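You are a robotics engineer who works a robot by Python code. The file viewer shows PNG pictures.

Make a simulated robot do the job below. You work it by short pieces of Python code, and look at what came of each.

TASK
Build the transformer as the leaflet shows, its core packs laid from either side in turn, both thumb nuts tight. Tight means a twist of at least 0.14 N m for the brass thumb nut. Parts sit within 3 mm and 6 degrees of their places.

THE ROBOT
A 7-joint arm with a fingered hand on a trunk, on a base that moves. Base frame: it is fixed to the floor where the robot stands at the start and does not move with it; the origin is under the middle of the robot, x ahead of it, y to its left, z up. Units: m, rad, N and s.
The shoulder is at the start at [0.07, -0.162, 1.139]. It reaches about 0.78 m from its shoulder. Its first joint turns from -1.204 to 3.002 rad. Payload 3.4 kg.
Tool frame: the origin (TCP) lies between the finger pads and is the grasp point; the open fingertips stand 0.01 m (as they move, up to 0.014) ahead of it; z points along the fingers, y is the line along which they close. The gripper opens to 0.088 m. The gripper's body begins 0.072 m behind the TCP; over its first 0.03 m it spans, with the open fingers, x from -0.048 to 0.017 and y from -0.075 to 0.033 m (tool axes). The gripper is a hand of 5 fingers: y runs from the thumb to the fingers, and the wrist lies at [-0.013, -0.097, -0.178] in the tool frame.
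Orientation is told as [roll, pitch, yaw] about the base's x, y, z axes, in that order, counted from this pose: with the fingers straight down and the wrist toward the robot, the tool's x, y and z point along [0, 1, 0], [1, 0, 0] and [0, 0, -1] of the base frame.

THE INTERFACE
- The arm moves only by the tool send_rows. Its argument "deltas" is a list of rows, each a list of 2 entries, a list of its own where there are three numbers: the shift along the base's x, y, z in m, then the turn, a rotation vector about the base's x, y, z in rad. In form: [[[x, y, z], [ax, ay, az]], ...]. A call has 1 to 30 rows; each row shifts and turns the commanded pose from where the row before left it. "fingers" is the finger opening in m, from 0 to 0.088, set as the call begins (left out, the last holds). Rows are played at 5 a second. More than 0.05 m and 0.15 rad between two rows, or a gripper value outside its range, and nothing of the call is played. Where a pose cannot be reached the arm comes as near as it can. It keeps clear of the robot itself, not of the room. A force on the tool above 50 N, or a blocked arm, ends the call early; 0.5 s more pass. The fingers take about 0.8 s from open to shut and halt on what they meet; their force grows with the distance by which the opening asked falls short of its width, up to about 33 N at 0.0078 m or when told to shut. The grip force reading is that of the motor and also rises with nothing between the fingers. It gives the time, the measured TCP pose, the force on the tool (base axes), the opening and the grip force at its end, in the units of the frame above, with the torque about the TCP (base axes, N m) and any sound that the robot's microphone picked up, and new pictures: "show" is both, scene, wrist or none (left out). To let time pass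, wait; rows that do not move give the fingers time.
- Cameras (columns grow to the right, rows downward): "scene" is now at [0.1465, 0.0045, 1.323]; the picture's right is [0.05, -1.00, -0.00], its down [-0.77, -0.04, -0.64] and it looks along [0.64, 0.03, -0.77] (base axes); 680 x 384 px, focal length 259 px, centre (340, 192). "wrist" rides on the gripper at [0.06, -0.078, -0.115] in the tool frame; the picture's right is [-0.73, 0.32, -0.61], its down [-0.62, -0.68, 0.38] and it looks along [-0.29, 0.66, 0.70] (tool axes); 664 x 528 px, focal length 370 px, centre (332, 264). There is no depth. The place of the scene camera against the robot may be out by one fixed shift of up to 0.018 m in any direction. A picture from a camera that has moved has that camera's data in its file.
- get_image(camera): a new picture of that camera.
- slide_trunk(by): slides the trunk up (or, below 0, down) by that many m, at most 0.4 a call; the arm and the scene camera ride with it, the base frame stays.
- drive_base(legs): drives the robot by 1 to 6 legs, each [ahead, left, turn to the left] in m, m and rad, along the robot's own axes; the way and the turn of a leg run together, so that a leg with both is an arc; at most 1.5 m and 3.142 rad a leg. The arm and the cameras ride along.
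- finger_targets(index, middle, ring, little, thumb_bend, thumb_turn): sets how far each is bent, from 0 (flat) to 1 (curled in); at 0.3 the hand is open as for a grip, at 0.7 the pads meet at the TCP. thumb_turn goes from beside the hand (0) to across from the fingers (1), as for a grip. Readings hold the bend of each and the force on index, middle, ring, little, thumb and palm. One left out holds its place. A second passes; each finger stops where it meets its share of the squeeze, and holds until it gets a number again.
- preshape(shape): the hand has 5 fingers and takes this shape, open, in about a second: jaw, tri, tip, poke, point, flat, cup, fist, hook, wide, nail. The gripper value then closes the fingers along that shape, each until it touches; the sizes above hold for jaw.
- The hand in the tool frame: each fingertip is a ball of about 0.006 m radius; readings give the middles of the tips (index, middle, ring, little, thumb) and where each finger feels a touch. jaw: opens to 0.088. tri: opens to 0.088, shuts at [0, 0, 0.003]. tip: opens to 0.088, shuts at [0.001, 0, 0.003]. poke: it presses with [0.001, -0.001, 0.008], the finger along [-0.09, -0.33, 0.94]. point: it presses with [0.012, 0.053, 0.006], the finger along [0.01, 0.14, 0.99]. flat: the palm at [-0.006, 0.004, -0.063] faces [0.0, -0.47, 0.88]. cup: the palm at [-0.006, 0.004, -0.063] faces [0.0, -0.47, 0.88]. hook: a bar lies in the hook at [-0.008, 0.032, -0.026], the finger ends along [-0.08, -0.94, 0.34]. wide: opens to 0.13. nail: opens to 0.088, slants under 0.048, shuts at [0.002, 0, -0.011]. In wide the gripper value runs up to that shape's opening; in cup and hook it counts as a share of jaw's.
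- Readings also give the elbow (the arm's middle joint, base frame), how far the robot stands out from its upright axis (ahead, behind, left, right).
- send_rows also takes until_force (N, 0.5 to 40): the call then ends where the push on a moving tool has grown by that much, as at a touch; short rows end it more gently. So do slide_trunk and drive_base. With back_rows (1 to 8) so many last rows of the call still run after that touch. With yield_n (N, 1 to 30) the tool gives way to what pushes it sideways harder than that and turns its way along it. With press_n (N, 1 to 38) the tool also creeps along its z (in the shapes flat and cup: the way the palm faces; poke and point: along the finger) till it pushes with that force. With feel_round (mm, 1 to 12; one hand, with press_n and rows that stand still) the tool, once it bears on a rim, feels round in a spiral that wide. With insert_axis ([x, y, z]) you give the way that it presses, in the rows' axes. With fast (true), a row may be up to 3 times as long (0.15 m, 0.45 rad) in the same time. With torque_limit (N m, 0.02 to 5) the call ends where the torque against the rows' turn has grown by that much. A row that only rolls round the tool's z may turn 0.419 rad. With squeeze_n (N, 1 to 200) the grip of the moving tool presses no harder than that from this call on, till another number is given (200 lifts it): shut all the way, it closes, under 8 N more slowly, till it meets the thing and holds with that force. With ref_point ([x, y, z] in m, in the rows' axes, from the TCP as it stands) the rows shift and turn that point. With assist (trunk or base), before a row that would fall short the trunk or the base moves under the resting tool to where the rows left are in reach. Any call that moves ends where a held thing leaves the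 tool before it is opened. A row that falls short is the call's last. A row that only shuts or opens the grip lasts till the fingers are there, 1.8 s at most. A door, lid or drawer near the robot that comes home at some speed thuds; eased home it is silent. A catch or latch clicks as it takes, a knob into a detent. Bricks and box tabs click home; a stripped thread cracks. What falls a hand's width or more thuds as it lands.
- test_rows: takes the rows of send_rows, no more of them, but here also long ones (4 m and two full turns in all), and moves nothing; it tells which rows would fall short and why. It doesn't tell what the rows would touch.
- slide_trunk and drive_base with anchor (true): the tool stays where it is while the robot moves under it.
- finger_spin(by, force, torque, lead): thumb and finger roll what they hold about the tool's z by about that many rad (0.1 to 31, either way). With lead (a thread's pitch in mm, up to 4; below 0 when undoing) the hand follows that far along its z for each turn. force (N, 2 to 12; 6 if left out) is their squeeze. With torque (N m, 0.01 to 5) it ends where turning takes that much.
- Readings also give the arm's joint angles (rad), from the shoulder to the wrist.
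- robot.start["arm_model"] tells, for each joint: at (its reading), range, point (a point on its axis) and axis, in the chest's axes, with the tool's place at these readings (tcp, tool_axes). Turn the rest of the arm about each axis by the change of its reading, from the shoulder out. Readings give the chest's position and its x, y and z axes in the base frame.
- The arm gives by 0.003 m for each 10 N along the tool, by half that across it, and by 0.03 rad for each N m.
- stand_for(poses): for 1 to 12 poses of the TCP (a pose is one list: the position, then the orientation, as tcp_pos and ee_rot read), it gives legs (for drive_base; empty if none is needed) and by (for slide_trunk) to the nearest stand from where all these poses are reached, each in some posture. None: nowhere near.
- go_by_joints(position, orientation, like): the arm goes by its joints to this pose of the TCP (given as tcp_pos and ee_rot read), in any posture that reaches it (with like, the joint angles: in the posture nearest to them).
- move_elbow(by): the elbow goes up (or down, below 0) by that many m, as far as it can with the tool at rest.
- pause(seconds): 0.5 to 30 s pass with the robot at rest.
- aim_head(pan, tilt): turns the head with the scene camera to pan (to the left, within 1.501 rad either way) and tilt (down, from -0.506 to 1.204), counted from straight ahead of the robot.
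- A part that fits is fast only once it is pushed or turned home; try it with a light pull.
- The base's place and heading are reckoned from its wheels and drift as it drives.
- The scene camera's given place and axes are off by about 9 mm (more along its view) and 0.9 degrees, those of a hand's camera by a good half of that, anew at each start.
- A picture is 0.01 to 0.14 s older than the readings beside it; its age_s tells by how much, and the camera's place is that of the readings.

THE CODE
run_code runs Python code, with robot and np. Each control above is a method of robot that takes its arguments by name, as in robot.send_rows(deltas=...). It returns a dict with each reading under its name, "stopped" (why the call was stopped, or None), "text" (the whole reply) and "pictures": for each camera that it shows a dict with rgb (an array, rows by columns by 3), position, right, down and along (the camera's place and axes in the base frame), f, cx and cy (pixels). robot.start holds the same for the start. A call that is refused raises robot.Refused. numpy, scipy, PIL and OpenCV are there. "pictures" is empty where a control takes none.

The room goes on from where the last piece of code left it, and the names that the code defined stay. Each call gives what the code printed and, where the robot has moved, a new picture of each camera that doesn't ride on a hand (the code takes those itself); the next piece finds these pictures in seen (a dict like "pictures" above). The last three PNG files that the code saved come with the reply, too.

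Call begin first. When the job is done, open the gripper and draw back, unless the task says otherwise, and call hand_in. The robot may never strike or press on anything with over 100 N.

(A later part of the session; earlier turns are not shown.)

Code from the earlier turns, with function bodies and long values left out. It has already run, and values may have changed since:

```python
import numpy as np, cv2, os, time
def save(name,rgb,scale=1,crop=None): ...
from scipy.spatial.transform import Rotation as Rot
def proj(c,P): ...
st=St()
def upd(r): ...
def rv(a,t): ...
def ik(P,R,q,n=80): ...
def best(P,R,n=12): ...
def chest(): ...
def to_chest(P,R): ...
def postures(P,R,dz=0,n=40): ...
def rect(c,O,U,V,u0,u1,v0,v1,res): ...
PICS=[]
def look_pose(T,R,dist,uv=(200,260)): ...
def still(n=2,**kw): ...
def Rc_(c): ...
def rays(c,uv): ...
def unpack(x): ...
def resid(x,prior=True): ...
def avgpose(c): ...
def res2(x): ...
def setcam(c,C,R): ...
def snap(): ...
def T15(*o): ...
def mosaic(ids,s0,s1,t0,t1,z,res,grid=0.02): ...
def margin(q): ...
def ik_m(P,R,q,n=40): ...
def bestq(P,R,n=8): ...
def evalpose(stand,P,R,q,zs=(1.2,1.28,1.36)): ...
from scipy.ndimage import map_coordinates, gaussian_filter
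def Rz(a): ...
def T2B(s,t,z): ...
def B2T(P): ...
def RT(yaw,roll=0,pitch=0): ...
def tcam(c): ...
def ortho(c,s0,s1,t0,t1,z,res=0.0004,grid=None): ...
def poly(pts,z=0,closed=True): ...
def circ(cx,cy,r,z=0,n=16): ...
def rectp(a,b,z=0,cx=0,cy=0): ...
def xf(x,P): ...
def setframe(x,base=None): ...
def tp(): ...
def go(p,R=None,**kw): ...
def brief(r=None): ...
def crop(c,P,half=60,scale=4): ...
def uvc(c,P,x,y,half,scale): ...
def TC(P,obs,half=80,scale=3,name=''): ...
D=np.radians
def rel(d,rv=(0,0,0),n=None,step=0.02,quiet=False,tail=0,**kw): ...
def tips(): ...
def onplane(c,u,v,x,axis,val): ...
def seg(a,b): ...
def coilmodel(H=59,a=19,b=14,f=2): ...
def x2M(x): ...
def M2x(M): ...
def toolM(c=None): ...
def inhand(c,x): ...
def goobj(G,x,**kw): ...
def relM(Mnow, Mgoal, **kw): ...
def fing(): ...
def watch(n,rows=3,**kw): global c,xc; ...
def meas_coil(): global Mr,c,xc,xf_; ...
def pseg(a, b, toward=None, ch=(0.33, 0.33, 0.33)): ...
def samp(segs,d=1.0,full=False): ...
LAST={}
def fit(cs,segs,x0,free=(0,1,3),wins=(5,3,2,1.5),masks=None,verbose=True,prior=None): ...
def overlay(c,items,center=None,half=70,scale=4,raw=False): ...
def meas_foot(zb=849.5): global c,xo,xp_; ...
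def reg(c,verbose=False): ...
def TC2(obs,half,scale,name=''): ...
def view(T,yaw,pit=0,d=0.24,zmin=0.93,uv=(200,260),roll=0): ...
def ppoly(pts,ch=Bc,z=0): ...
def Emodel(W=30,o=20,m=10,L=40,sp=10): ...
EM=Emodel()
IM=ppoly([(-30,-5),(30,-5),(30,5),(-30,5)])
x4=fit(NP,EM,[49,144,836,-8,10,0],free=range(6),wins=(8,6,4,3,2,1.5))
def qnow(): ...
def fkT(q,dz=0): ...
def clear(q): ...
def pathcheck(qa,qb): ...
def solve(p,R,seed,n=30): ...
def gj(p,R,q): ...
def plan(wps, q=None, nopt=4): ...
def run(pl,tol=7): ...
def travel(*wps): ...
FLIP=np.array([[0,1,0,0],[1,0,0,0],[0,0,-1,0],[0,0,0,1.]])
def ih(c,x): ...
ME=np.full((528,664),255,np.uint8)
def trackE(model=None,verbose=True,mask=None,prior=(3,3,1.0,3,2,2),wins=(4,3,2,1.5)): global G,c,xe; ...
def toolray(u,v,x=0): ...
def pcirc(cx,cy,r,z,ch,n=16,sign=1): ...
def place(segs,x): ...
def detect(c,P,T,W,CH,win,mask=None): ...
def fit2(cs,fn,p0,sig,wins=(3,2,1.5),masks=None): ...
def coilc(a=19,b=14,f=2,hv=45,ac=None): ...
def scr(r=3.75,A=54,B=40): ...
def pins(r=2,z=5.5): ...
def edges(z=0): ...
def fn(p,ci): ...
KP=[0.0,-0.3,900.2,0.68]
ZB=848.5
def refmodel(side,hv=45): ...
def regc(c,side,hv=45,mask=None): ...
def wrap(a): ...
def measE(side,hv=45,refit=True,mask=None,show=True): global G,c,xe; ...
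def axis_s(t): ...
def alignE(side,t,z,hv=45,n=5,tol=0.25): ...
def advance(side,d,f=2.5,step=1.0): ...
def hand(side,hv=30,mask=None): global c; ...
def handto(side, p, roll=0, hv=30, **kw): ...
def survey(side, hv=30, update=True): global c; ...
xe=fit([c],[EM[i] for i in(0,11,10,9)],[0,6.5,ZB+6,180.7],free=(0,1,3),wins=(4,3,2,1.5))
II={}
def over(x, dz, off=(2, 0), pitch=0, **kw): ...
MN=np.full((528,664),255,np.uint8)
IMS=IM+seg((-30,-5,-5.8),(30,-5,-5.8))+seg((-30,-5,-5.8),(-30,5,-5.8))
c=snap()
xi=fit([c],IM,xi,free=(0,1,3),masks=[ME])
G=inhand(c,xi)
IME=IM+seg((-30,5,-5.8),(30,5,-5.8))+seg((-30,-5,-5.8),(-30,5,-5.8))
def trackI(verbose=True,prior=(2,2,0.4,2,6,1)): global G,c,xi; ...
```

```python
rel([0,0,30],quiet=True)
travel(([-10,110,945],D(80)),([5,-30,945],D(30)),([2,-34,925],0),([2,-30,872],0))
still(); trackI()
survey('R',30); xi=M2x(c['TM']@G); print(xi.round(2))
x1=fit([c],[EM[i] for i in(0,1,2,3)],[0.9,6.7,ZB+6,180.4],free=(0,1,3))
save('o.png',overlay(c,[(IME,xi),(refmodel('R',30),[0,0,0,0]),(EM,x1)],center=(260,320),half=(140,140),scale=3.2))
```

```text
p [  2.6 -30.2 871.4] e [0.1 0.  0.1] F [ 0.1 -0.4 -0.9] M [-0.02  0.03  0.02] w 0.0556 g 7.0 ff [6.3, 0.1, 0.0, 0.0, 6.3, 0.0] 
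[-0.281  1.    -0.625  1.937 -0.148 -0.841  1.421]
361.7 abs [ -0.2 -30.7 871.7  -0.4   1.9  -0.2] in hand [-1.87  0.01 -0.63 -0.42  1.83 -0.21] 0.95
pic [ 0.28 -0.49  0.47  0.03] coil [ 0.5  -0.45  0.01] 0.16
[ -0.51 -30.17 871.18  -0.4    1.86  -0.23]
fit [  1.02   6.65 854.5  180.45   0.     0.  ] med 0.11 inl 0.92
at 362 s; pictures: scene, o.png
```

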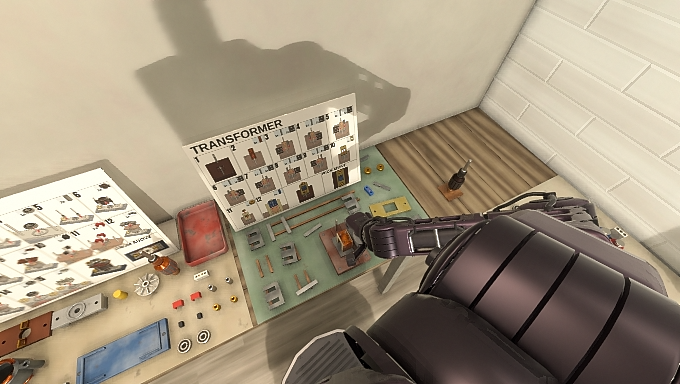

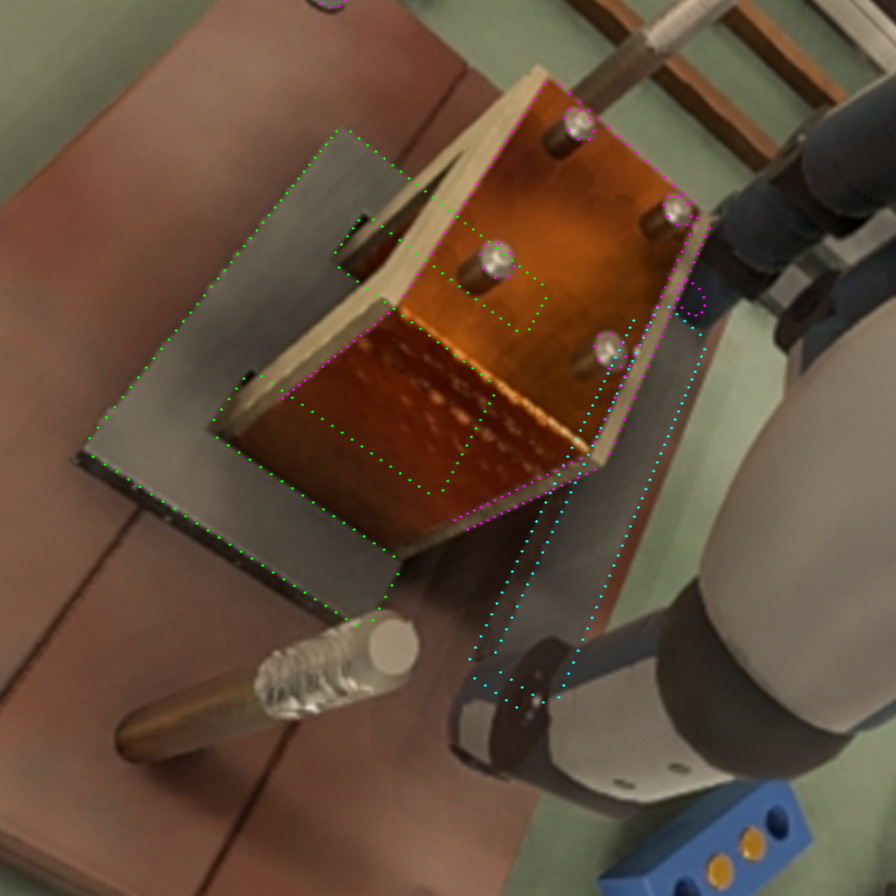

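```python
def tomove(x,goal,**kw):
    g=np.r_[goal,x[4],x[5]] if len(goal)==4 else goal
    return relM(x2M(x),x2M(g),**kw)
tomove(xi,[0.7,-20.9,862,0.3],tail=2,until_force=3,step=0.003)
c=snap(); regc(c,'R',30,ME); xi=M2x(c['TM']@G); print(xi.round(2))
tomove(xi,[0.7,-20.7,861,0.3],tail=1,quiet=True)
rel([0,0,-5],n=5,until_force=2); rel([0,0,0.5],quiet=True)
c=snap(); regc(c,'R',30,ME); xi=M2x(c['TM']@G); print(xi.round(2))
still(5,fingers=0.066); brief()
rel([0,0,12],until_force=3,quiet=True); rel([0,-32,8],tail=2)
survey('R',30)
xi=fit([c],IM,[0.7,-20.6,ZB+5.9,0.3],free=(0,1,3))
save('o.png',overlay(c,[(IM,xi),(refmodel('R',30),[0,0,0,0])],center=(220,300),half=(140,140),scale=3.2))
```

```text
p [  3.3 -20.  862.7] e [0.1 0.1 0.5] F [ 0.4  0.7 -0.1] M [-0.01 -0.02  0.02] w 0.0556 g 7.1 ff [6.3, 0.0, 0.0, 0.0, 6.3, 0.0] 
[  1.28 -21.1  862.47   0.05   1.89  -0.2 ]
p [  2.  -21.2 856.9] e [ 0.1 -0.1  0.9] F [0.2 0.5 1.3] M [-0.01 -0.07 -0.01] w 0.0556 g 7.0 ff [7.5, 0.0, 0.1, 0.1, 6.7, 0.0] stopped in row 5: the force on the tool changed by as much as was asked; the commanded pose now lies on the row's line, as far along as the tool got
[  0.65 -20.03 857.68   0.5    1.96  -0.19]
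p [  1.8 -20.9 857.3] e [0.1 0.1 0.9] F [-0.2  0.3  0.3] M [-0.04 -0.04  0.  ] w 0.0658 g 0.0 ff [0.1, 0.1, 0.0, 0.0, 0.0, 0.0] 
p [  2.5 -52.5 879.2] e [0.2 0.1 1.1] F [0.1 0.9 0.4] M [0.   0.   0.01] w 0.0658 g 0.0 ff [0.0, 0.0, 0.0, 0.1, 0.0, 0.0] 
pic [ 0.47 -0.05  0.82 -0.06] coil [ 0.49 -0.65 -0.01] 0.19
fit [  2.43 -20.27 854.4    0.76   0.     0.  ] med 0.14 inl 0.62
at 371 s; pictures: scene, o.png
```

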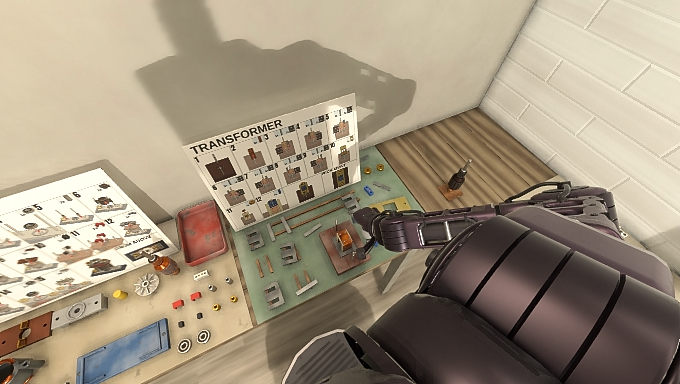

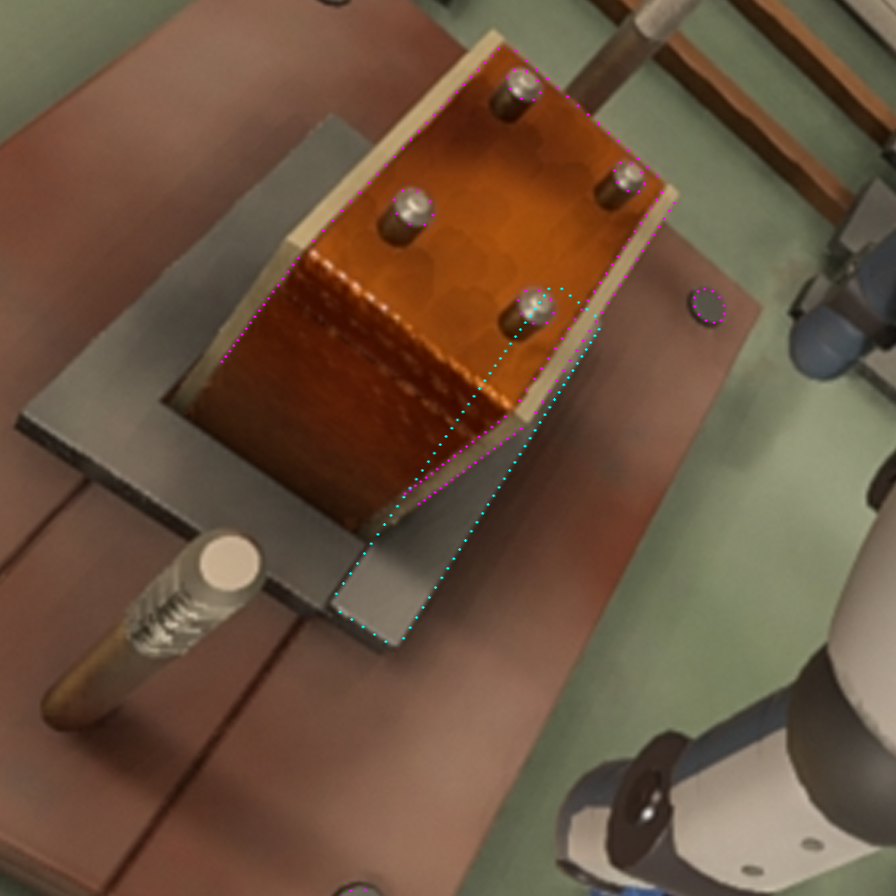

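```python
x1=fit([c],[EM[i] for i in(0,1,11)],[0.9,6.7,ZB+5.9,180.4],free=(0,1,3))
x1=fit([c],[EM[i] for i in(0,1,11)],x1,free=(0,1,2,3))
xi=fit([c],[IM[0],IM[3]],[0.7,-20.6,ZB+5.9,0.3],free=(0,1,3))
save('o.png',overlay(c,[(IM,xi),(EM,x1)],center=proj(tcam(c),[-0.02,0,0.854]),half=(80,60),scale=6))
```

```text
fit [  1.01   6.47 854.4  180.54   0.     0.  ] med 0.11 inl 0.71
fit [  2.44   7.   850.35 180.53   0.     0.  ] med 0.11 inl 0.71
fit [  2.44 -20.26 854.4    0.66   0.     0.  ] med 0.07 inl 1.0
at 371 s; pictures: o.png
```

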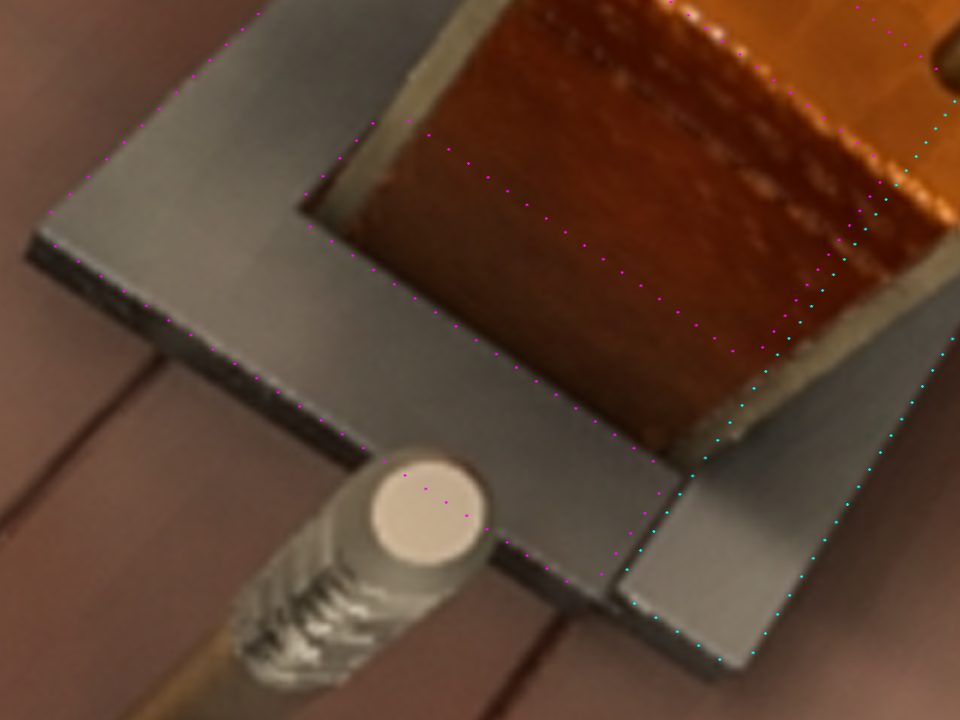

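```python
handto('R',[0.5,-21.5,872],tail=1,until_force=3,step=0.005)
print(hand('R').round(2))
handto('R',[0.3,-21.3,859.2],tail=1,until_force=3,step=0.003)
x=hand('R'); print(x.round(2)); fing()
rel([-3.7-x[0],0,0],n=4,until_force=2.5,tail=1); print(hand('R').round(2))
rel([3,0,0],quiet=True); rel([0,0,12],until_force=3,quiet=True); rel([0,-32,8],tail=2)
survey('R',30)
xi=fit([c],[IM[0],IM[3]],[0.7,-20.6,ZB+5.9,0.3],free=(0,1,3))
x1=fit([c],[EM[i] for i in(0,1,11)],[0.9,6.7,ZB+5.9,180.4],free=(0,1,3))
save('o.png',overlay(c,[(IM,xi),(EM,x1)],center=proj(tcam(c),[-0.02,0,0.854]),half=(80,60),scale=5))
```

```text
p [ -0.5 -21.7 872.4] e [-0.2  0.2  0. ] F [-0.  -0.3 -0.2] M [-0.01  0.01  0.  ] w 0.0658 g 0.2 ff [0.1, 0.0, 0.0, 0.0, 0.0, 0.0] 
[  0.08 -21.7  872.08  -0.1   -0.18   0.21]
p [  1.3 -21.3 858.2] e [-0.3 -0.2  0. ] F [-0.3 -0.2  0. ] M [-0.01  0.02 -0.02] w 0.0658 g 0.0 ff [0.0, 0.0, 0.1, 0.0, 0.0, 0.0] 
[  0.28 -20.98 858.68  -0.01  -0.28  -0.23]
tips [[-0.4, 38.8, 2.8], [-6.8, -3.3, -39.6], [0.1, -40.3, 2.8]] touch [] bend [0.4, 0.93, 0.95, 0.96, 0.39, 1.0]
p [ -3.  -21.2 858.4] e [-0.3 -0.2  0. ] F [-0.  -0.7  0.3] M [ 0.03 -0.01  0.  ] w 0.0658 g 0.0 ff [0.1, 0.0, 0.0, 0.1, 0.0, 0.1] 
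[ -3.43 -21.04 858.54  -0.03  -0.31  -0.27]
p [  1.2 -51.3 879. ] e [-0.3 -0.2  0. ] F [ 0.5  0.3 -0.5] M [-0.    0.05 -0.01] w 0.0658 g 0.0 ff [0.1, 0.0, 0.0, 0.1, 0.0, 0.0] 
pic [ 0.25  0.1  -0.77  0.02] coil [ 0.52 -0.69  0.  ] 0.19
fit [ -0.5  -20.27 854.4    0.3    0.     0.  ] med 0.05 inl 1.0
fit [  0.99   6.53 854.4  180.25   0.     0.  ] med 0.1 inl 0.69
at 378 s; pictures: scene, o.png
```

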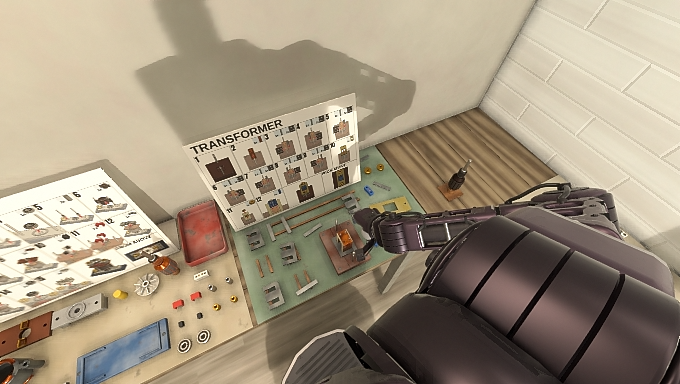

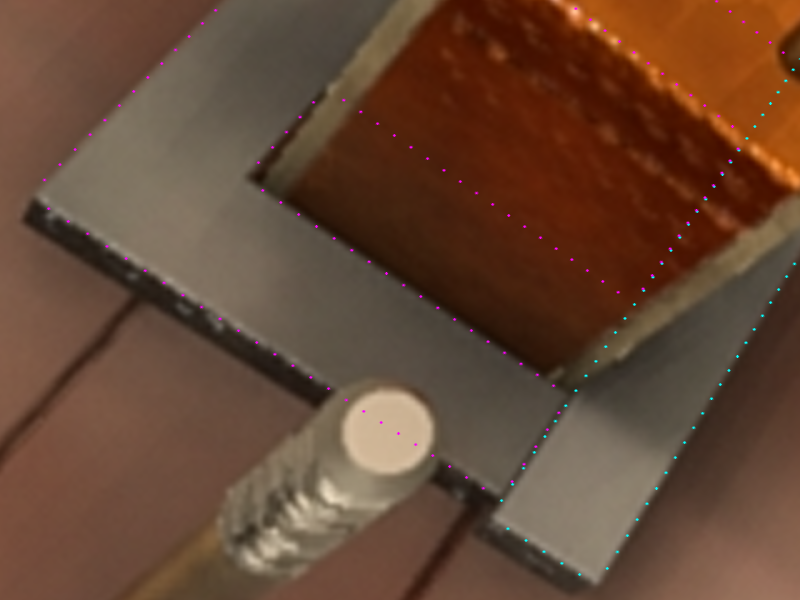

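```python
EE={}
for n,x0,ids in (('E6',[-38,-152,837,0],(1,2,3)),('E7',[-38,-232,837,0],(1,2)),('E1',[-36,218,837,0],(4,11,12)),('E3',[132,218,837,0],(3,4,5))):
    EE[n]=fit([PICS[i] for i in ids],EM,x0,free=(0,1,2,3),wins=(5,3,2,1.5))
EE['E4']=x4.copy()
EE['E5']=fit([PICS[i] for i in(1,2,11,12,20,21)],EM,[118,-85,835,2,0,-12],free=range(6),wins=(7,5,3,2,1.5))
def shape(sh,wd):
    if st.r['shape']!=sh: upd(robot.preshape(shape=sh))
    still(4,fingers=wd)
def pickE(x0,dz=0.6,sq=12):
    global c,xe,G
    still(); c=snap(); xe=fit([c],EM,x0,free=(0,1,3),masks=[ME],wins=(6,4,3,2,1.5))
    over(xe,6,off=(1.5,0),until_force=3,tail=1,step=0.005,quiet=True)
    c=snap(); xe=fit([c],EM,xe,free=(0,1,2,3),masks=[ME],prior=(2,2,0.7,2,1,1),verbose=False)
    over(xe,dz,off=(1.5,0),until_force=3,tail=2,step=0.002)
    c=snap(); xe=fit([c],EM,xe,free=(0,1,2,3),masks=[ME],prior=(2,2,0.7,2,1,1),verbose=False); e=ih(c,xe); print(e)
    if abs(e[1])>0.4 or abs(e[2]+dz)>0.5:
        over(xe,dz,off=(1.5,0),tail=2,quiet=True)
        c=snap(); xe=fit([c],EM,xe,free=(0,1,2,3),masks=[ME],prior=(2,2,0.7,2,1,1),verbose=False); print(ih(c,xe))
    G=inhand(c,xe)
    still(1,fingers=0.0,squeeze_n=sq); still(3); brief(); fing()
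    rel([0,0,8],n=2,tail=1,quiet=True); trackE()
    rel([0,0,17],n=2,tail=2,quiet=True); trackE()
    save('o.png',overlay(c,[(EM,xe)],half=100,scale=3))
rel([0,-10,35],quiet=True); shape('tri',0.072)
x=EE['E6']; travel(([x[0],x[1],915],0),([x[0]+1.5,x[1],865],D(x[3])))
pickE(x)
```

```text
fit [ -36.97 -152.2   836.56   -0.01    0.      0.  ] med 0.14 inl 0.8
fit [ -36.96 -232.14  836.66    0.02    0.      0.  ] med 0.17 inl 0.87
fit [-37.2  217.73 837.32  -0.07   0.     0.  ] med 0.24 inl 0.55
fit [132.83 218.   837.22   0.15   0.     0.  ] med 0.19 inl 0.8
fit [117.08 -84.76 836.72   1.5    0.02 -12.39] med 0.18 inl 0.78
p [ -36.2 -152.2  867. ] e [ 0.2 -0.1  0.1] F [ 0.4 -0.5 -0.1] M [-0.02 -0.02 -0.04] w 0.0726 g 0.0 ff [0.0, 0.0, 0.1, 0.1, 0.0, 0.0] 
[-0.312  1.342 -0.916  1.778 -0.6   -0.585  2.185]
fit [ -36.47 -152.65  836.56    0.14    0.      0.  ] med 0.35 inl 0.58
p [ -35.1 -151.2  837.7] e [ 0.2 -0.1 -0. ] F [-0.7 -0.2  0.4] M [-0.01  0.   -0.03] w 0.0726 g 0.1 ff [0.1, 0.0, 0.0, 0.0, 0.1, 0.0] 
[-1.28 -0.81 -1.02  0.18 -0.12  0.03]
[-1.44  0.47 -0.45 -0.35  0.3  -0.13]
p [ -33.8 -151.   838.5] e [-0.3  0.1  0.4] F [ 1.   1.1 -0.3] M [-0.01 -0.05  0.  ] w 0.054 g 11.5 ff [5.8, 5.9, 0.1, 0.0, 11.8, 0.0] 
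tips [[7.4, 32.5, 2.7], [-7.6, 31.3, 3.2], [-0.3, -36.2, 3.7]] touch [[6.6, 27.3, 2.9], [-6.9, 29.1, 3.1], None, None, [-1.1, -32.4, 3.3]] bend [0.46, 0.46, 1.0, 1.0, 0.45, 0.99]
391.2 abs [ -35.9 -152.1  845.9    0.3    0.2    0.4] in hand [-1.74  0.59 -0.54 -0.18  0.56  0.25] 0.75
392.1 abs [ -36.4 -151.2  862.     0.3    0.     0.5] in hand [-1.76  0.57 -0.6  -0.15  0.35  0.34] 0.65
at 392 s; pictures: scene, o.png
```

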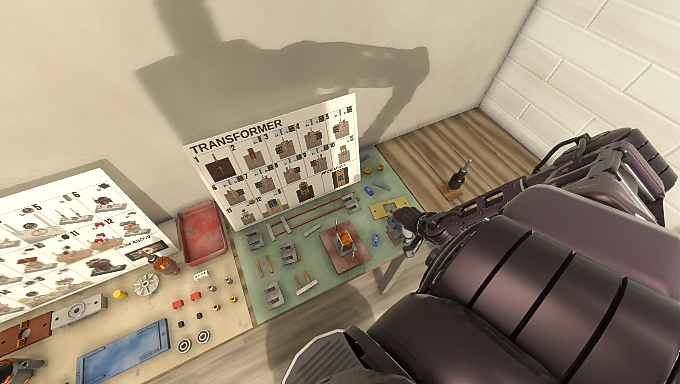

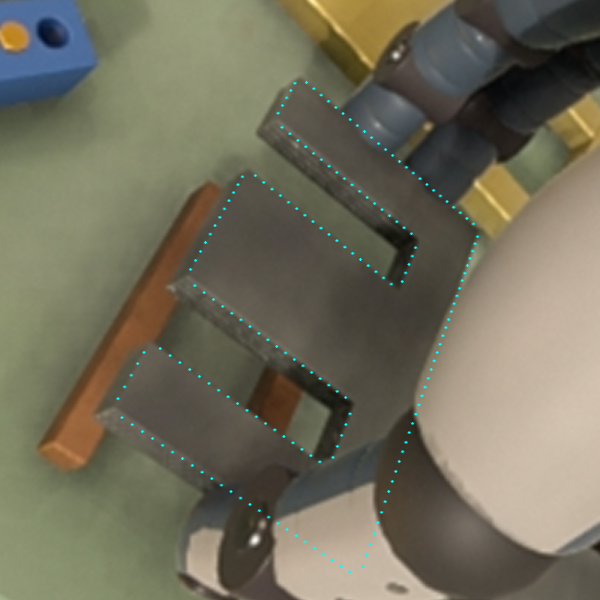

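```python
TH=6.0
def hvis(layer): return min(45,KP[2]-(ZB+TH*layer)-6)
def approachE(side,layer,gap=2.8):
    global xe,G
    sg=1 if side=='L' else -1; z=ZB+TH*layer+gap; hv=hvis(layer)
    still(); trackE(prior=(1.5,1.5,0.4,1.5,1,1))
    survey(side,hv); xe=M2x(c['TM']@G)
    relM(x2M(xe),x2M([axis_s(sg*42),sg*42,z+0.5,KP[3]+(180 if side=='L' else 0),0,0]),tail=2,until_force=3,step=0.004)
    measE(side,hv)
    return alignE(side,KP[1]+sg*39,z,hv)
travel(([-20,-110,890],0),([2,-54,880],0))
print(approachE('R',2))
```

```text
p [  2.  -53.7 879.5] e [0.2 0.1 0. ] F [ 0.2  1.2 -0.8] M [-0.02  0.   -0.05] w 0.0538 g 11.7 ff [5.9, 5.8, 0.1, 0.0, 11.7, 0.0] 
[-0.211  1.147 -0.77   1.948 -0.173 -0.803  1.604]
394.4 abs [  0.4 -52.5 879.5  -0.3   0.7   0.3] in hand [-1.69  0.56 -0.65 -0.33  0.47  0.34] 0.66
pic [0.36 0.48 0.06 0.  ] coil [ 0.52 -0.63  0.05] 0.19
p [  3.  -42.9 865.6] e [-0.3 -0.2  0.5] F [-0.4  0.5 -0.7] M [ 0.01  0.02 -0.02] w 0.0552 g 12.3 ff [6.1, 5.5, 0.0, 0.0, 11.6, 0.0] 
reg [-0.11  0.06  0.82 -0.  ] [0.25 0.93] pred [  1.03 -41.96 863.74   0.14   0.16   0.16] E [  1.   -41.42 863.75  -0.55   0.37  -0.03] 0.68
  tip err 0.67 yaw err -0.60
reg [-0.24  0.4   0.11  0.03] [0.21 0.91] pred [  0.72 -40.72 863.68   0.65  -0.49  -0.01] E [  0.76 -40.61 863.73  -0.05  -1.09  -0.34] 0.69
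  tip err 0.24 yaw err -0.10
True
at 397 s; pictures: scene, o.png
```

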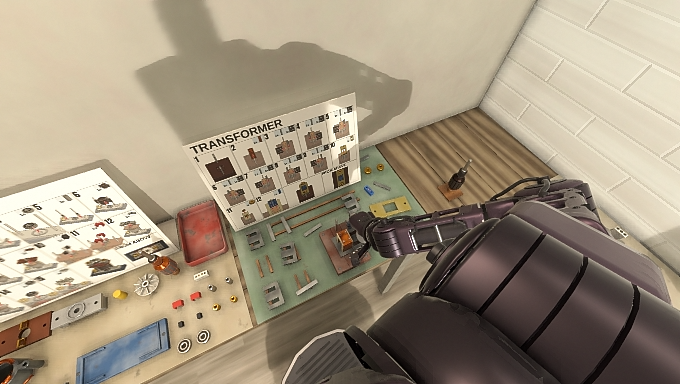

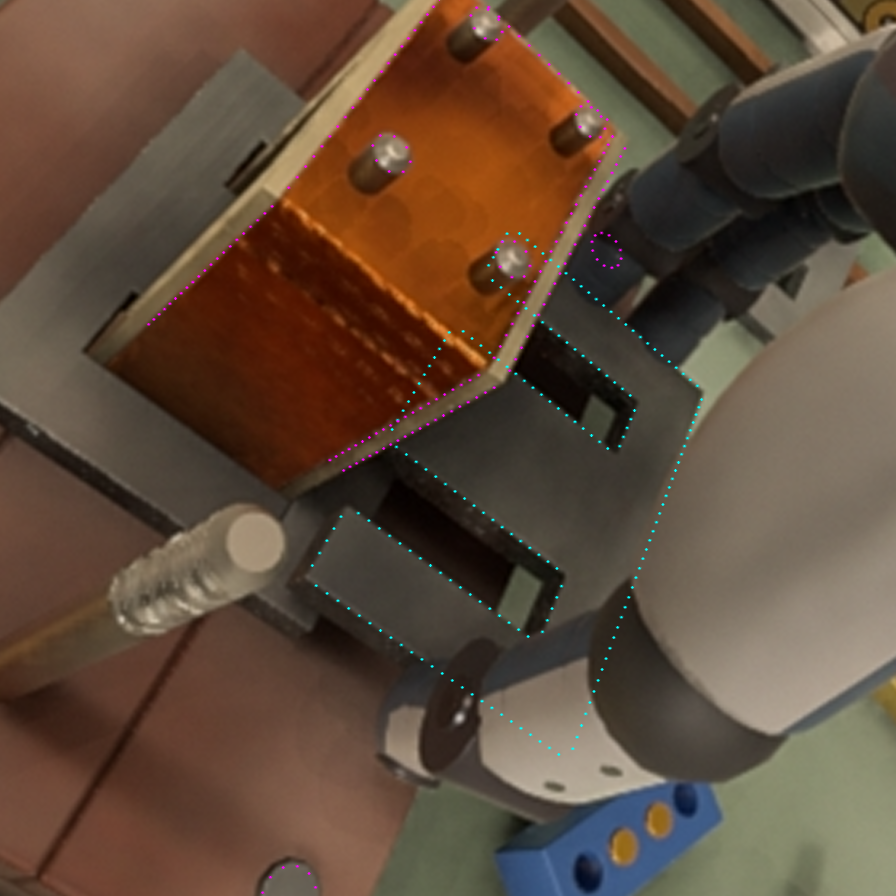

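```python
def insertE(side,tfin=18.5):
    global c
    t0=abs(xe[1]-KP[1])
    r=advance(side,9)
    if r['stopped']: return False
    r=advance(side,t0-9-tfin)
    if r['stopped']: return False
    return True
ok=insertE('R'); print(ok)
c=snap(); regc(c,'R',hvis(2),ME); print(M2x(c['TM']@G).round(2))
def releaseE(side,layer,down=1.0):
    global c,xe
    sg=1 if side=='L' else -1
    if down: rel([0,0,-down],n=2,until_force=2,quiet=True)
    still(5,fingers=0.067); brief()
    rel([0,sg*6,10],until_force=4,quiet=True); rel([0,sg*30,2],until_force=4)
    shape('tip',0.028)
    survey(side,hvis(layer))
    xe=fit([c],[EM[i] for i in(0,1,11,9,8)],[KP[0],KP[1]+sg*18.5,ZB+TH*layer,KP[3]+(180 if side=='L' else 0)],free=(0,1,3),wins=(5,4,3,2,1.5))
    save('o.png',overlay(c,[(EM,xe),(refmodel(side,hvis(layer)),[0,0,0,0])],center=(230,300),half=(130,130),scale=3))
if ok: releaseE('R',2)
```

```text
p [  2.  -32.7 863.6] e [-1.  -0.3  1.1] F [ 0.5 -0.1 -1.2] M [0.01 0.03 0.02] w 0.0553 g 12.2 ff [5.9, 5.7, 0.0, 0.0, 11.6, 0.0] 
p [  1.8 -19.8 863.5] e [-1.  -0.3  1.1] F [-0.5  0.7 -1.6] M [-0.03 -0.02 -0.01] w 0.0553 g 12.3 ff [5.9, 5.7, 0.0, 0.0, 11.7, 0.1] 
True
[  0.56 -19.29 863.86   0.64  -0.54  -0.06]
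p [  1.7 -18.8 864.2] e [-0.9 -0.3  1.1] F [ 0.7 -1.5  0.6] M [-0.   -0.01  0.02] w 0.0669 g 0.0 ff [0.0, 0.0, 0.1, 0.0, 0.0, 0.1] 
p [  1.3 -54.6 875.5] e [-0.9 -0.3  1.1] F [-0.4 -0.2 -0.2] M [0.03 0.03 0.01] w 0.0669 g 0.0 ff [0.1, 0.1, 0.0, 0.0, 0.1, 0.1] 
pic [-0.1   0.53  0.02 -0.02] coil [ 0.52 -0.67  0.11] 0.2
fit [  0.17 -19.85 860.5    0.39   0.     0.  ] med 0.1 inl 0.8
at 410 s; pictures: scene, o.png
```

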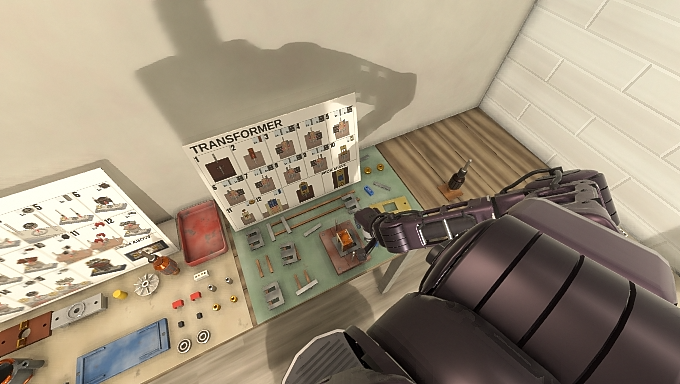

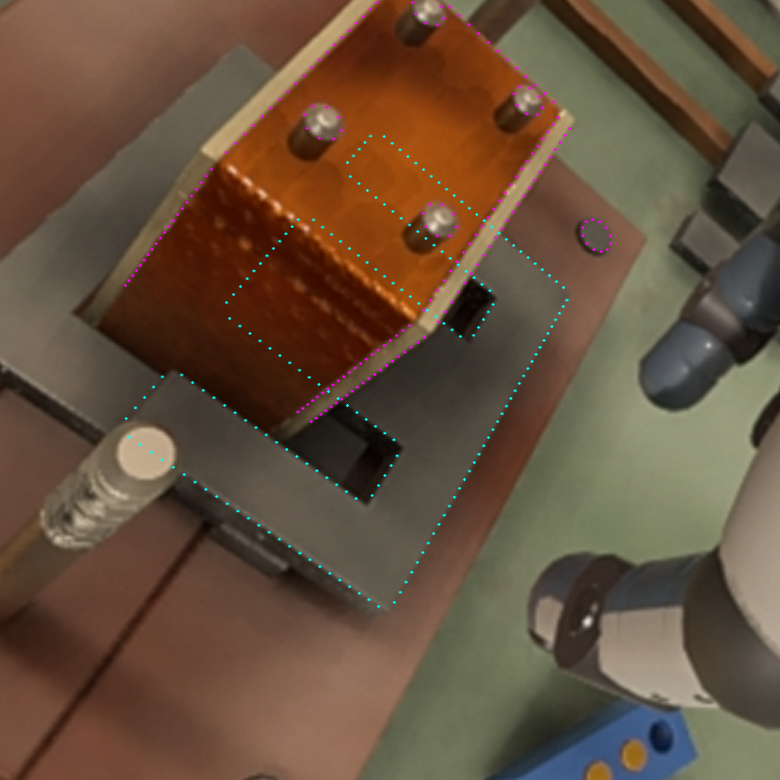

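```python
def pushE(side,layer,goal=None,off=24.6):
    global c,xe
    sg=1 if side=='L' else -1; hv=hvis(layer); yw=KP[3]+(180 if side=='L' else 0)
    goal=sg*max(6.67,sg*KP[1]+6.3) if goal is None else goal
    z=ZB+TH*layer+0.7
    handto(side,[KP[0],xe[1]+sg*(off+4),z],tail=1,until_force=3,step=0.004,quiet=True)
    x=hand(side,hv,ME); print('hand',x.round(2))
    rel([KP[0]-x[0],0,z-x[2]],quiet=True)
    advance(side,sg*(x[1]-goal)-off-2.0,f=3.5); still(1)
    x=hand(side,hv,ME); print('hand',x.round(2))
    advance(side,sg*(x[1]-goal)-off,f=3); still(1)
    x=hand(side,hv,ME); print('hand',x.round(2))
    rel([0,sg*4,0],quiet=True); rel([0,sg*22,14],tail=2,quiet=True)
    survey(side,hv)
    xe=fit([c],[EM[i] for i in(0,1,11)],[KP[0],goal,ZB+TH*layer,yw],free=(0,1,3),wins=(4,3,2,1.5))
    save('o.png',overlay(c,[(EM,xe),(refmodel(side,hv),[0,0,0,0])],center=proj(tcam(c),[0,0,0.87]),half=(120,120),scale=3.5))
pushE('R',2)
x1=fit([c],[EM[i] for i in(0,)],[0.9,6.7,ZB+6,180.4],free=(1,3))
```

```text
hand [  0.67 -48.58 860.21   0.12   0.27   0.19]
p [ -0.1 -35.  861.8] e [ 0.2  0.2 -0. ] F [-0.1 -0.3  0.2] M [0.   0.02 0.01] w 0.0295 g 0.1 ff [0.2, 0.1, 0.0, 0.0, 0.1, 0.0] 
hand [  0.87 -34.05 861.15   0.05   0.21   0.17]
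p [  0.5 -30.4 861.7] e [ 0.2  0.2 -0. ] F [-0.5 -0.5  0.2] M [ 0.01 -0.01 -0.02] w 0.0295 g 0.1 ff [0.1, 0.1, 0.0, 0.1, 0.2, 0.0] 
hand [  1.23 -31.53 861.88   0.02   0.14   0.19]
pic [-0.29 -0.17  0.63  0.03] coil [ 0.54 -0.63  0.15] 0.17
fit [  0.57  -7.25 860.5   -0.53   0.     0.  ] med 0.12 inl 0.72
fit [  0.9    6.46 854.5  180.53   0.     0.  ] med 0.17 inl 1.0
at 418 s; pictures: scene, o.png
```

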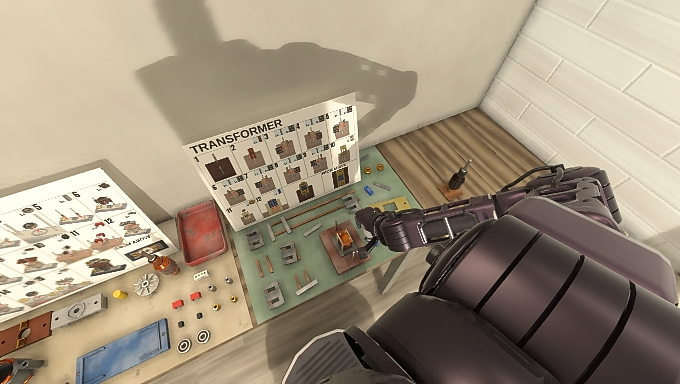

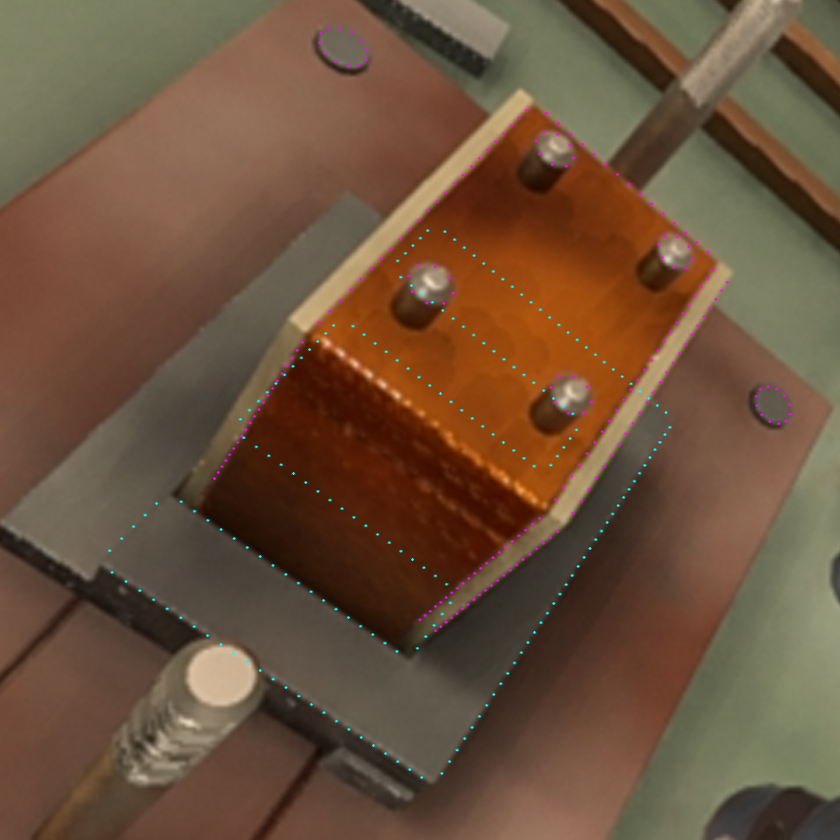

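```python
def pickI(x0,dz=0.8,sq=7):
    global c,xi,G
    still(); c=snap(); xi=fit([c],IM,x0,free=(0,1,3),masks=[ME],wins=(7,5,3,2,1.5))
    over(xi,7,off=(1.0,0),until_force=3,tail=1,step=0.005,quiet=True)
    c=snap(); xi=fit([c],IM,xi,free=(0,1,2,3),masks=[ME],prior=(2,2,0.5,2,1,1),verbose=False)
    over(xi,dz,off=(1.0,0),until_force=3,tail=2,step=0.002)
    for k in range(3):
        c=snap(); xi=fit([c],IM,xi,free=(0,1,2,3),masks=[ME],prior=(2,2,0.5,2,1,1),verbose=False); e=ih(c,xi); print(e)
        if abs(e[1])<0.35 and abs(e[2]+dz)<0.45 and abs(e[3])<0.6: break
        if k<2: over(xi,dz,off=(1.0,0),tail=2,quiet=True)
    G=inhand(c,xi)
    still(1,fingers=0.0,squeeze_n=sq); still(3); brief(); fing()
    rel([0,0,7],n=2,tail=1,quiet=True); trackI()
    rel([0,0,15],n=2,tail=2,quiet=True); trackI()
    save('o.png',overlay(c,[(IME,xi)],half=100,scale=3))
rel([0,-5,30],quiet=True); still(3,fingers=0.071)
x=II['I5'].copy(); x[3]+=180
travel(([0,-55,945],D(20)),([-25,80,945],D(80)),([x[0],x[1],900],D(x[3])),([x[0],x[1]+1,860],D(x[3])))
pickI(x)
```

```text
p [-49.  136.2 861.5] e [ 0.1 -0.1 95.8] F [-0.2 -0.5  0.1] M [ 0.    0.   -0.04] w 0.0687 g 0.2 ff [0.1, 0.1, 0.1, 0.0, 0.1, 0.0] 
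[ 0.585  0.906 -1.539  1.754  1.239 -0.436 -0.728]
fit [-49.01 136.76 837.36  92.04   0.     0.  ] med 0.17 inl 0.18
p [-47.3 137.1 838.1] e [-0.1  0.3 91.7] F [-0.8 -0.3  0.1] M [ 0.02 -0.01  0.  ] w 0.0687 g 0.1 ff [0.1, 0.0, 0.0, 0.0, 0.1, 0.0] 
[ 2.23 -0.64 -0.79 -0.6   0.05 -0.29]
[ 2.72 -1.71 -1.21 -1.13 -0.01 -0.27]
[-1.78 -1.26 -0.63 -0.03  0.02  0.41]
p [-45.1 144.8 838.4] e [ 0.  -0.4 89.9] F [-0.3  0.8  2.4] M [-0.04  0.03 -0.01] w 0.0194 g 7.2 ff [7.1, 0.0, 0.1, 0.1, 6.8, 0.0] 
tips [[1.3, 11.3, 3.0], [-7.5, -2.1, -49.4], [-0.1, -20.0, 2.7]] touch [[-2.3, 11.4, 8.6], None, None, None, [-2.4, -21.5, 9.6]] bend [0.65, 1.0, 1.0, 1.0, 0.57, 1.0]
436.8 abs [-44.4 141.7 842.7  86.7  -3.   -0.1] in hand [-1.76 -0.88 -0.63 -3.25 -3.09  0.31] 0.52
438.1 abs [-44.8 143.  857.8  86.9  -4.   -0.2] in hand [-0.61 -0.99 -0.61 -3.01 -3.99  0.23] 0.45
at 438 s; pictures: scene, o.png
```

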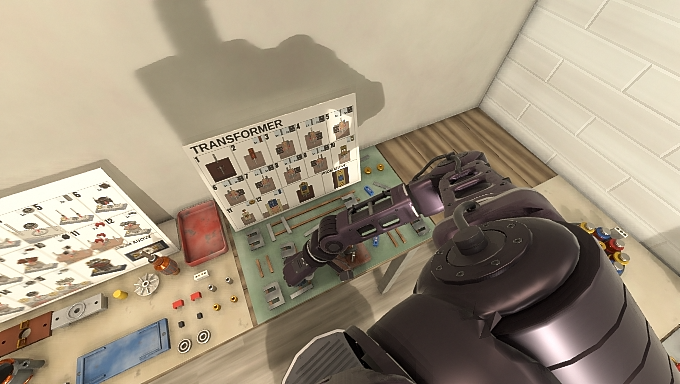

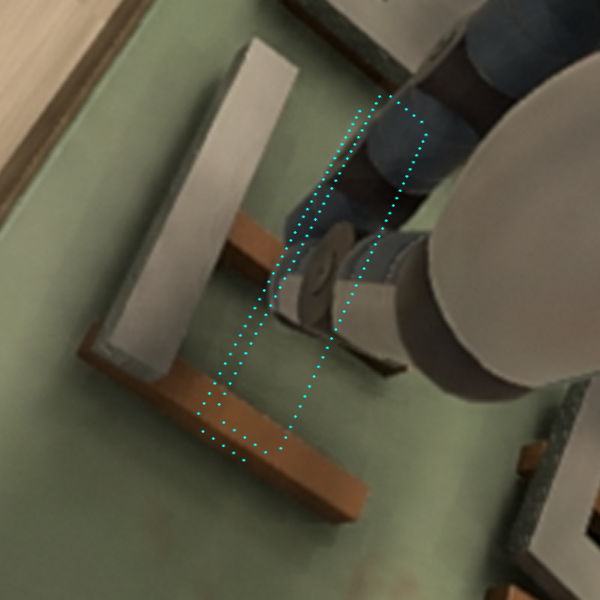

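```python
rel([0,0,12],fingers=0.071,tail=4)
c=snap()
def findpart(c,model,x0,rs=12,rt=12,ry=12,free=(0,1,3),mask=None):
    # coarse search by signed edge score, then fine fit
    T=tcam(c); P,Tn,W,CH=samp(model,2.0,full=True); g=gaussian_filter(T['rgb'].astype(float)@CH[0],1.0); best=[]
    for yw in np.arange(-ry,ry+.1,2):
        Rm=Rot.from_euler('xyz',[x0[4] if len(x0)>4 else 0,x0[5] if len(x0)>5 else 0,x0[3]+yw],degrees=True).as_matrix(); Wn=W/np.linalg.norm(W,axis=1)[:,None]
        gs,gt=np.meshgrid(np.arange(-rs,rs+.1,1.0),np.arange(-rt,rt+.1,1.0)); O=np.c_[gs.ravel()+x0[0],gt.ravel()+x0[1],np.full(gs.size,x0[2])]
        v=[]
        for sg in(1,-1):
            uv=proj(T,(O[:,None]+((P+sg*0.9*Wn)@Rm.T)[None])/1000); v.append(map_coordinates(g,[uv[...,1],uv[...,0]],order=1,mode='nearest'))
        d=np.clip(v[0]-v[1],-15,15)
        if mask is not None: d=d*(mask[np.clip(uv[...,1].astype(int),0,527),np.clip(uv[...,0].astype(int),0,663)]>0)
        sc=d.mean(1);k=sc.argmax();best.append((sc[k],np.r_[O[k],x0[3]+yw,x0[4] if len(x0)>4 else 0,x0[5] if len(x0)>5 else 0]))
    b=max(best,key=lambda a:a[0]); print('score',round(b[0],1),end=' ')
    return fit([c],model,b[1],free=free,masks=[mask],wins=(3,2,1.5))
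xi=findpart(c,IM,[-55,148,837.3,90],15,15,16); fit([c],IM,xi,free=(0,1,2,3,5))
save('o.png',np.hstack([overlay(c,[(IM,xi)],half=120,scale=3),overlay(PICS[c['i']-7],[(IM,[-50.1,136.1,837.3,95.8])],half=120,scale=3)]))
```

```text
p [-45.9 142.7 871.5] e [ 0.  -0.4 89.9] F [ 0.5 -0.5  0.3] M [-0.   -0.02  0.  ] w 0.075 g 0.0 ff [0.1, 0.0, 0.0, 0.0, 0.1, 0.0] 
score 15.0 fit [-59.06 152.65 837.3   93.37   0.     0.  ] med 0.09 inl 1.0
fit [-59.34 152.13 838.26  93.27   0.     0.3 ] med 0.07 inl 1.0
at 440 s; pictures: scene, o.png
```

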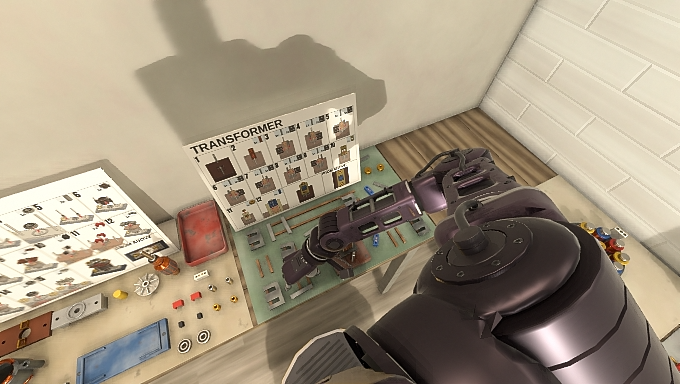

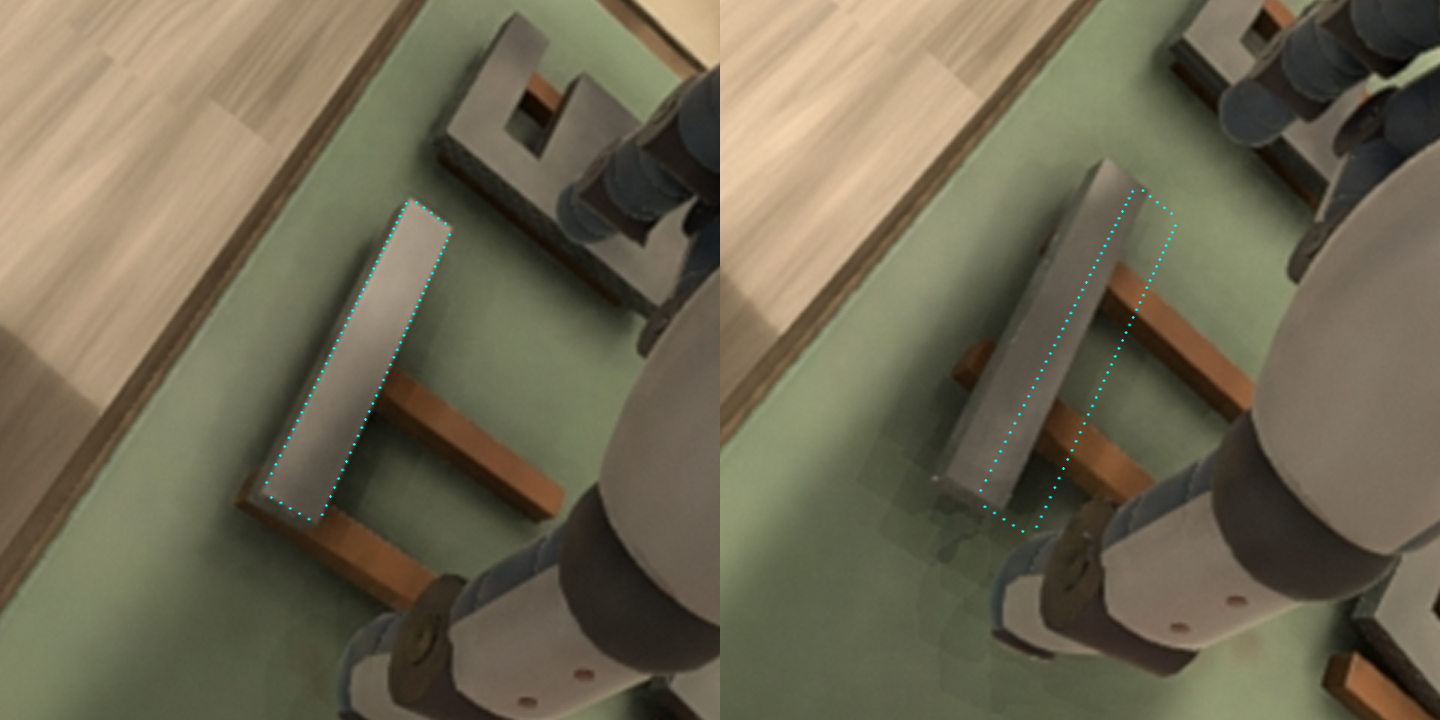

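```python
def chk(lim=0.5):
    if LAST['inl']<lim: raise RuntimeError('poor fit %.2f'%LAST['inl'])
def pickI(x0,dz=0.8,sq=7,off=1.0):
    global c,xi,G
    still(); c=snap(); xi=findpart(c,IM,x0,8,8,8,mask=ME); save('o.png',overlay(c,[(IM,xi)],half=100,scale=3)); chk(0.55)
    r=over(xi,12,off=(off,0),until_force=3,tail=1,step=0.005,quiet=True)
    c=snap(); xi=fit([c],IM,xi,free=(0,1,2,3),masks=[ME],prior=(2,2,0.5,2,1,1),verbose=False); chk()
    r=over(xi,dz,off=(off,0),until_force=2.5,tail=2,step=0.002)
    if r['stopped']: raise RuntimeError('touched')
    for k in range(3):
        c=snap(); xi=fit([c],IM,xi,free=(0,1,2,3),masks=[ME],prior=(2,2,0.5,2,1,1),verbose=False); e=ih(c,xi); print(e,round(LAST['inl'],2)); chk()
        if abs(e[1])<0.35 and abs(e[2]+dz)<0.45 and abs(e[3])<0.6: break
        if k<2: over(xi,dz,off=(off,0),tail=2,quiet=True)
    G=inhand(c,xi)
    still(1,fingers=0.0,squeeze_n=sq); still(3); brief(); fing()
    if not 0.05<st.r['grip_width']<0.06: raise RuntimeError('bad grip')
    G=FLIP@x2M([-1.5,e[1],e[2],0,0,0])
    rel([0,0,7],n=2,tail=1,quiet=True); trackI()
    rel([0,0,15],n=2,tail=2,quiet=True); trackI()
    save('o.png',overlay(c,[(IME,xi)],half=100,scale=3))
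x=xi.copy(); still(4,fingers=0.066)
over(x,24,off=(-0.5,0),tail=1)
pickI(x,off=-0.5)
```

```text
p [-59.2 152.5 861. ] e [ 0.   0.2 93.5] F [ 0.4 -0.4  0.1] M [0.01 0.01 0.03] w 0.0681 g 0.1 ff [0.0, 0.0, 0.0, 0.0, 0.1, 0.0] 
score 12.9 fit [-59.29 153.23 837.3   93.48   0.     0.  ] med 0.1 inl 0.89
p [-59.5 152.6 838.2] e [-0.1 -0.3 93.4] F [-0.7  0.1  0.3] M [ 0.02 -0.01  0.01] w 0.0681 g 0.1 ff [0.1, 0.1, 0.0, 0.0, 0.0, 0.0] 
[-0.51 -0.12 -1.61 -0.05  0.1   0.33] 0.92
[ 0.56  2.62 -0.48 -0.15  0.29 -0.23] 0.79
[ 1.25 -0.52 -1.75  0.34 -0.19  0.1 ] 0.77
p [-61.5 150.3 839.2] e [ 0.2 -0.1 93.1] F [ 0.5 -0.5  0.9] M [ 0.02  0.01 -0.01] w 0.0581 g 7.0 ff [6.0, 0.0, 0.0, 0.1, 6.0, 0.0] 
tips [[-0.3, 34.0, 3.2], [-6.9, -3.4, -49.3], [0.1, -34.3, 2.9]] touch [[0.1, 29.5, 4.7], None, None, None, [0.8, -29.9, 2.7]] bend [0.44, 1.0, 1.0, 1.0, 0.43, 1.0]
450.5 abs [-61.9 150.9 843.4  93.6  14.9  -0.1] in hand [-1.18  0.15 -1.75  0.62 14.7  -0.01] 0.7
451.4 abs [-61.8 150.9 859.2  93.6  15.2   0. ] in hand [-1.22  0.18 -1.75  0.56 15.03 -0.02] 0.5
at 451 s; pictures: scene, o.png
```

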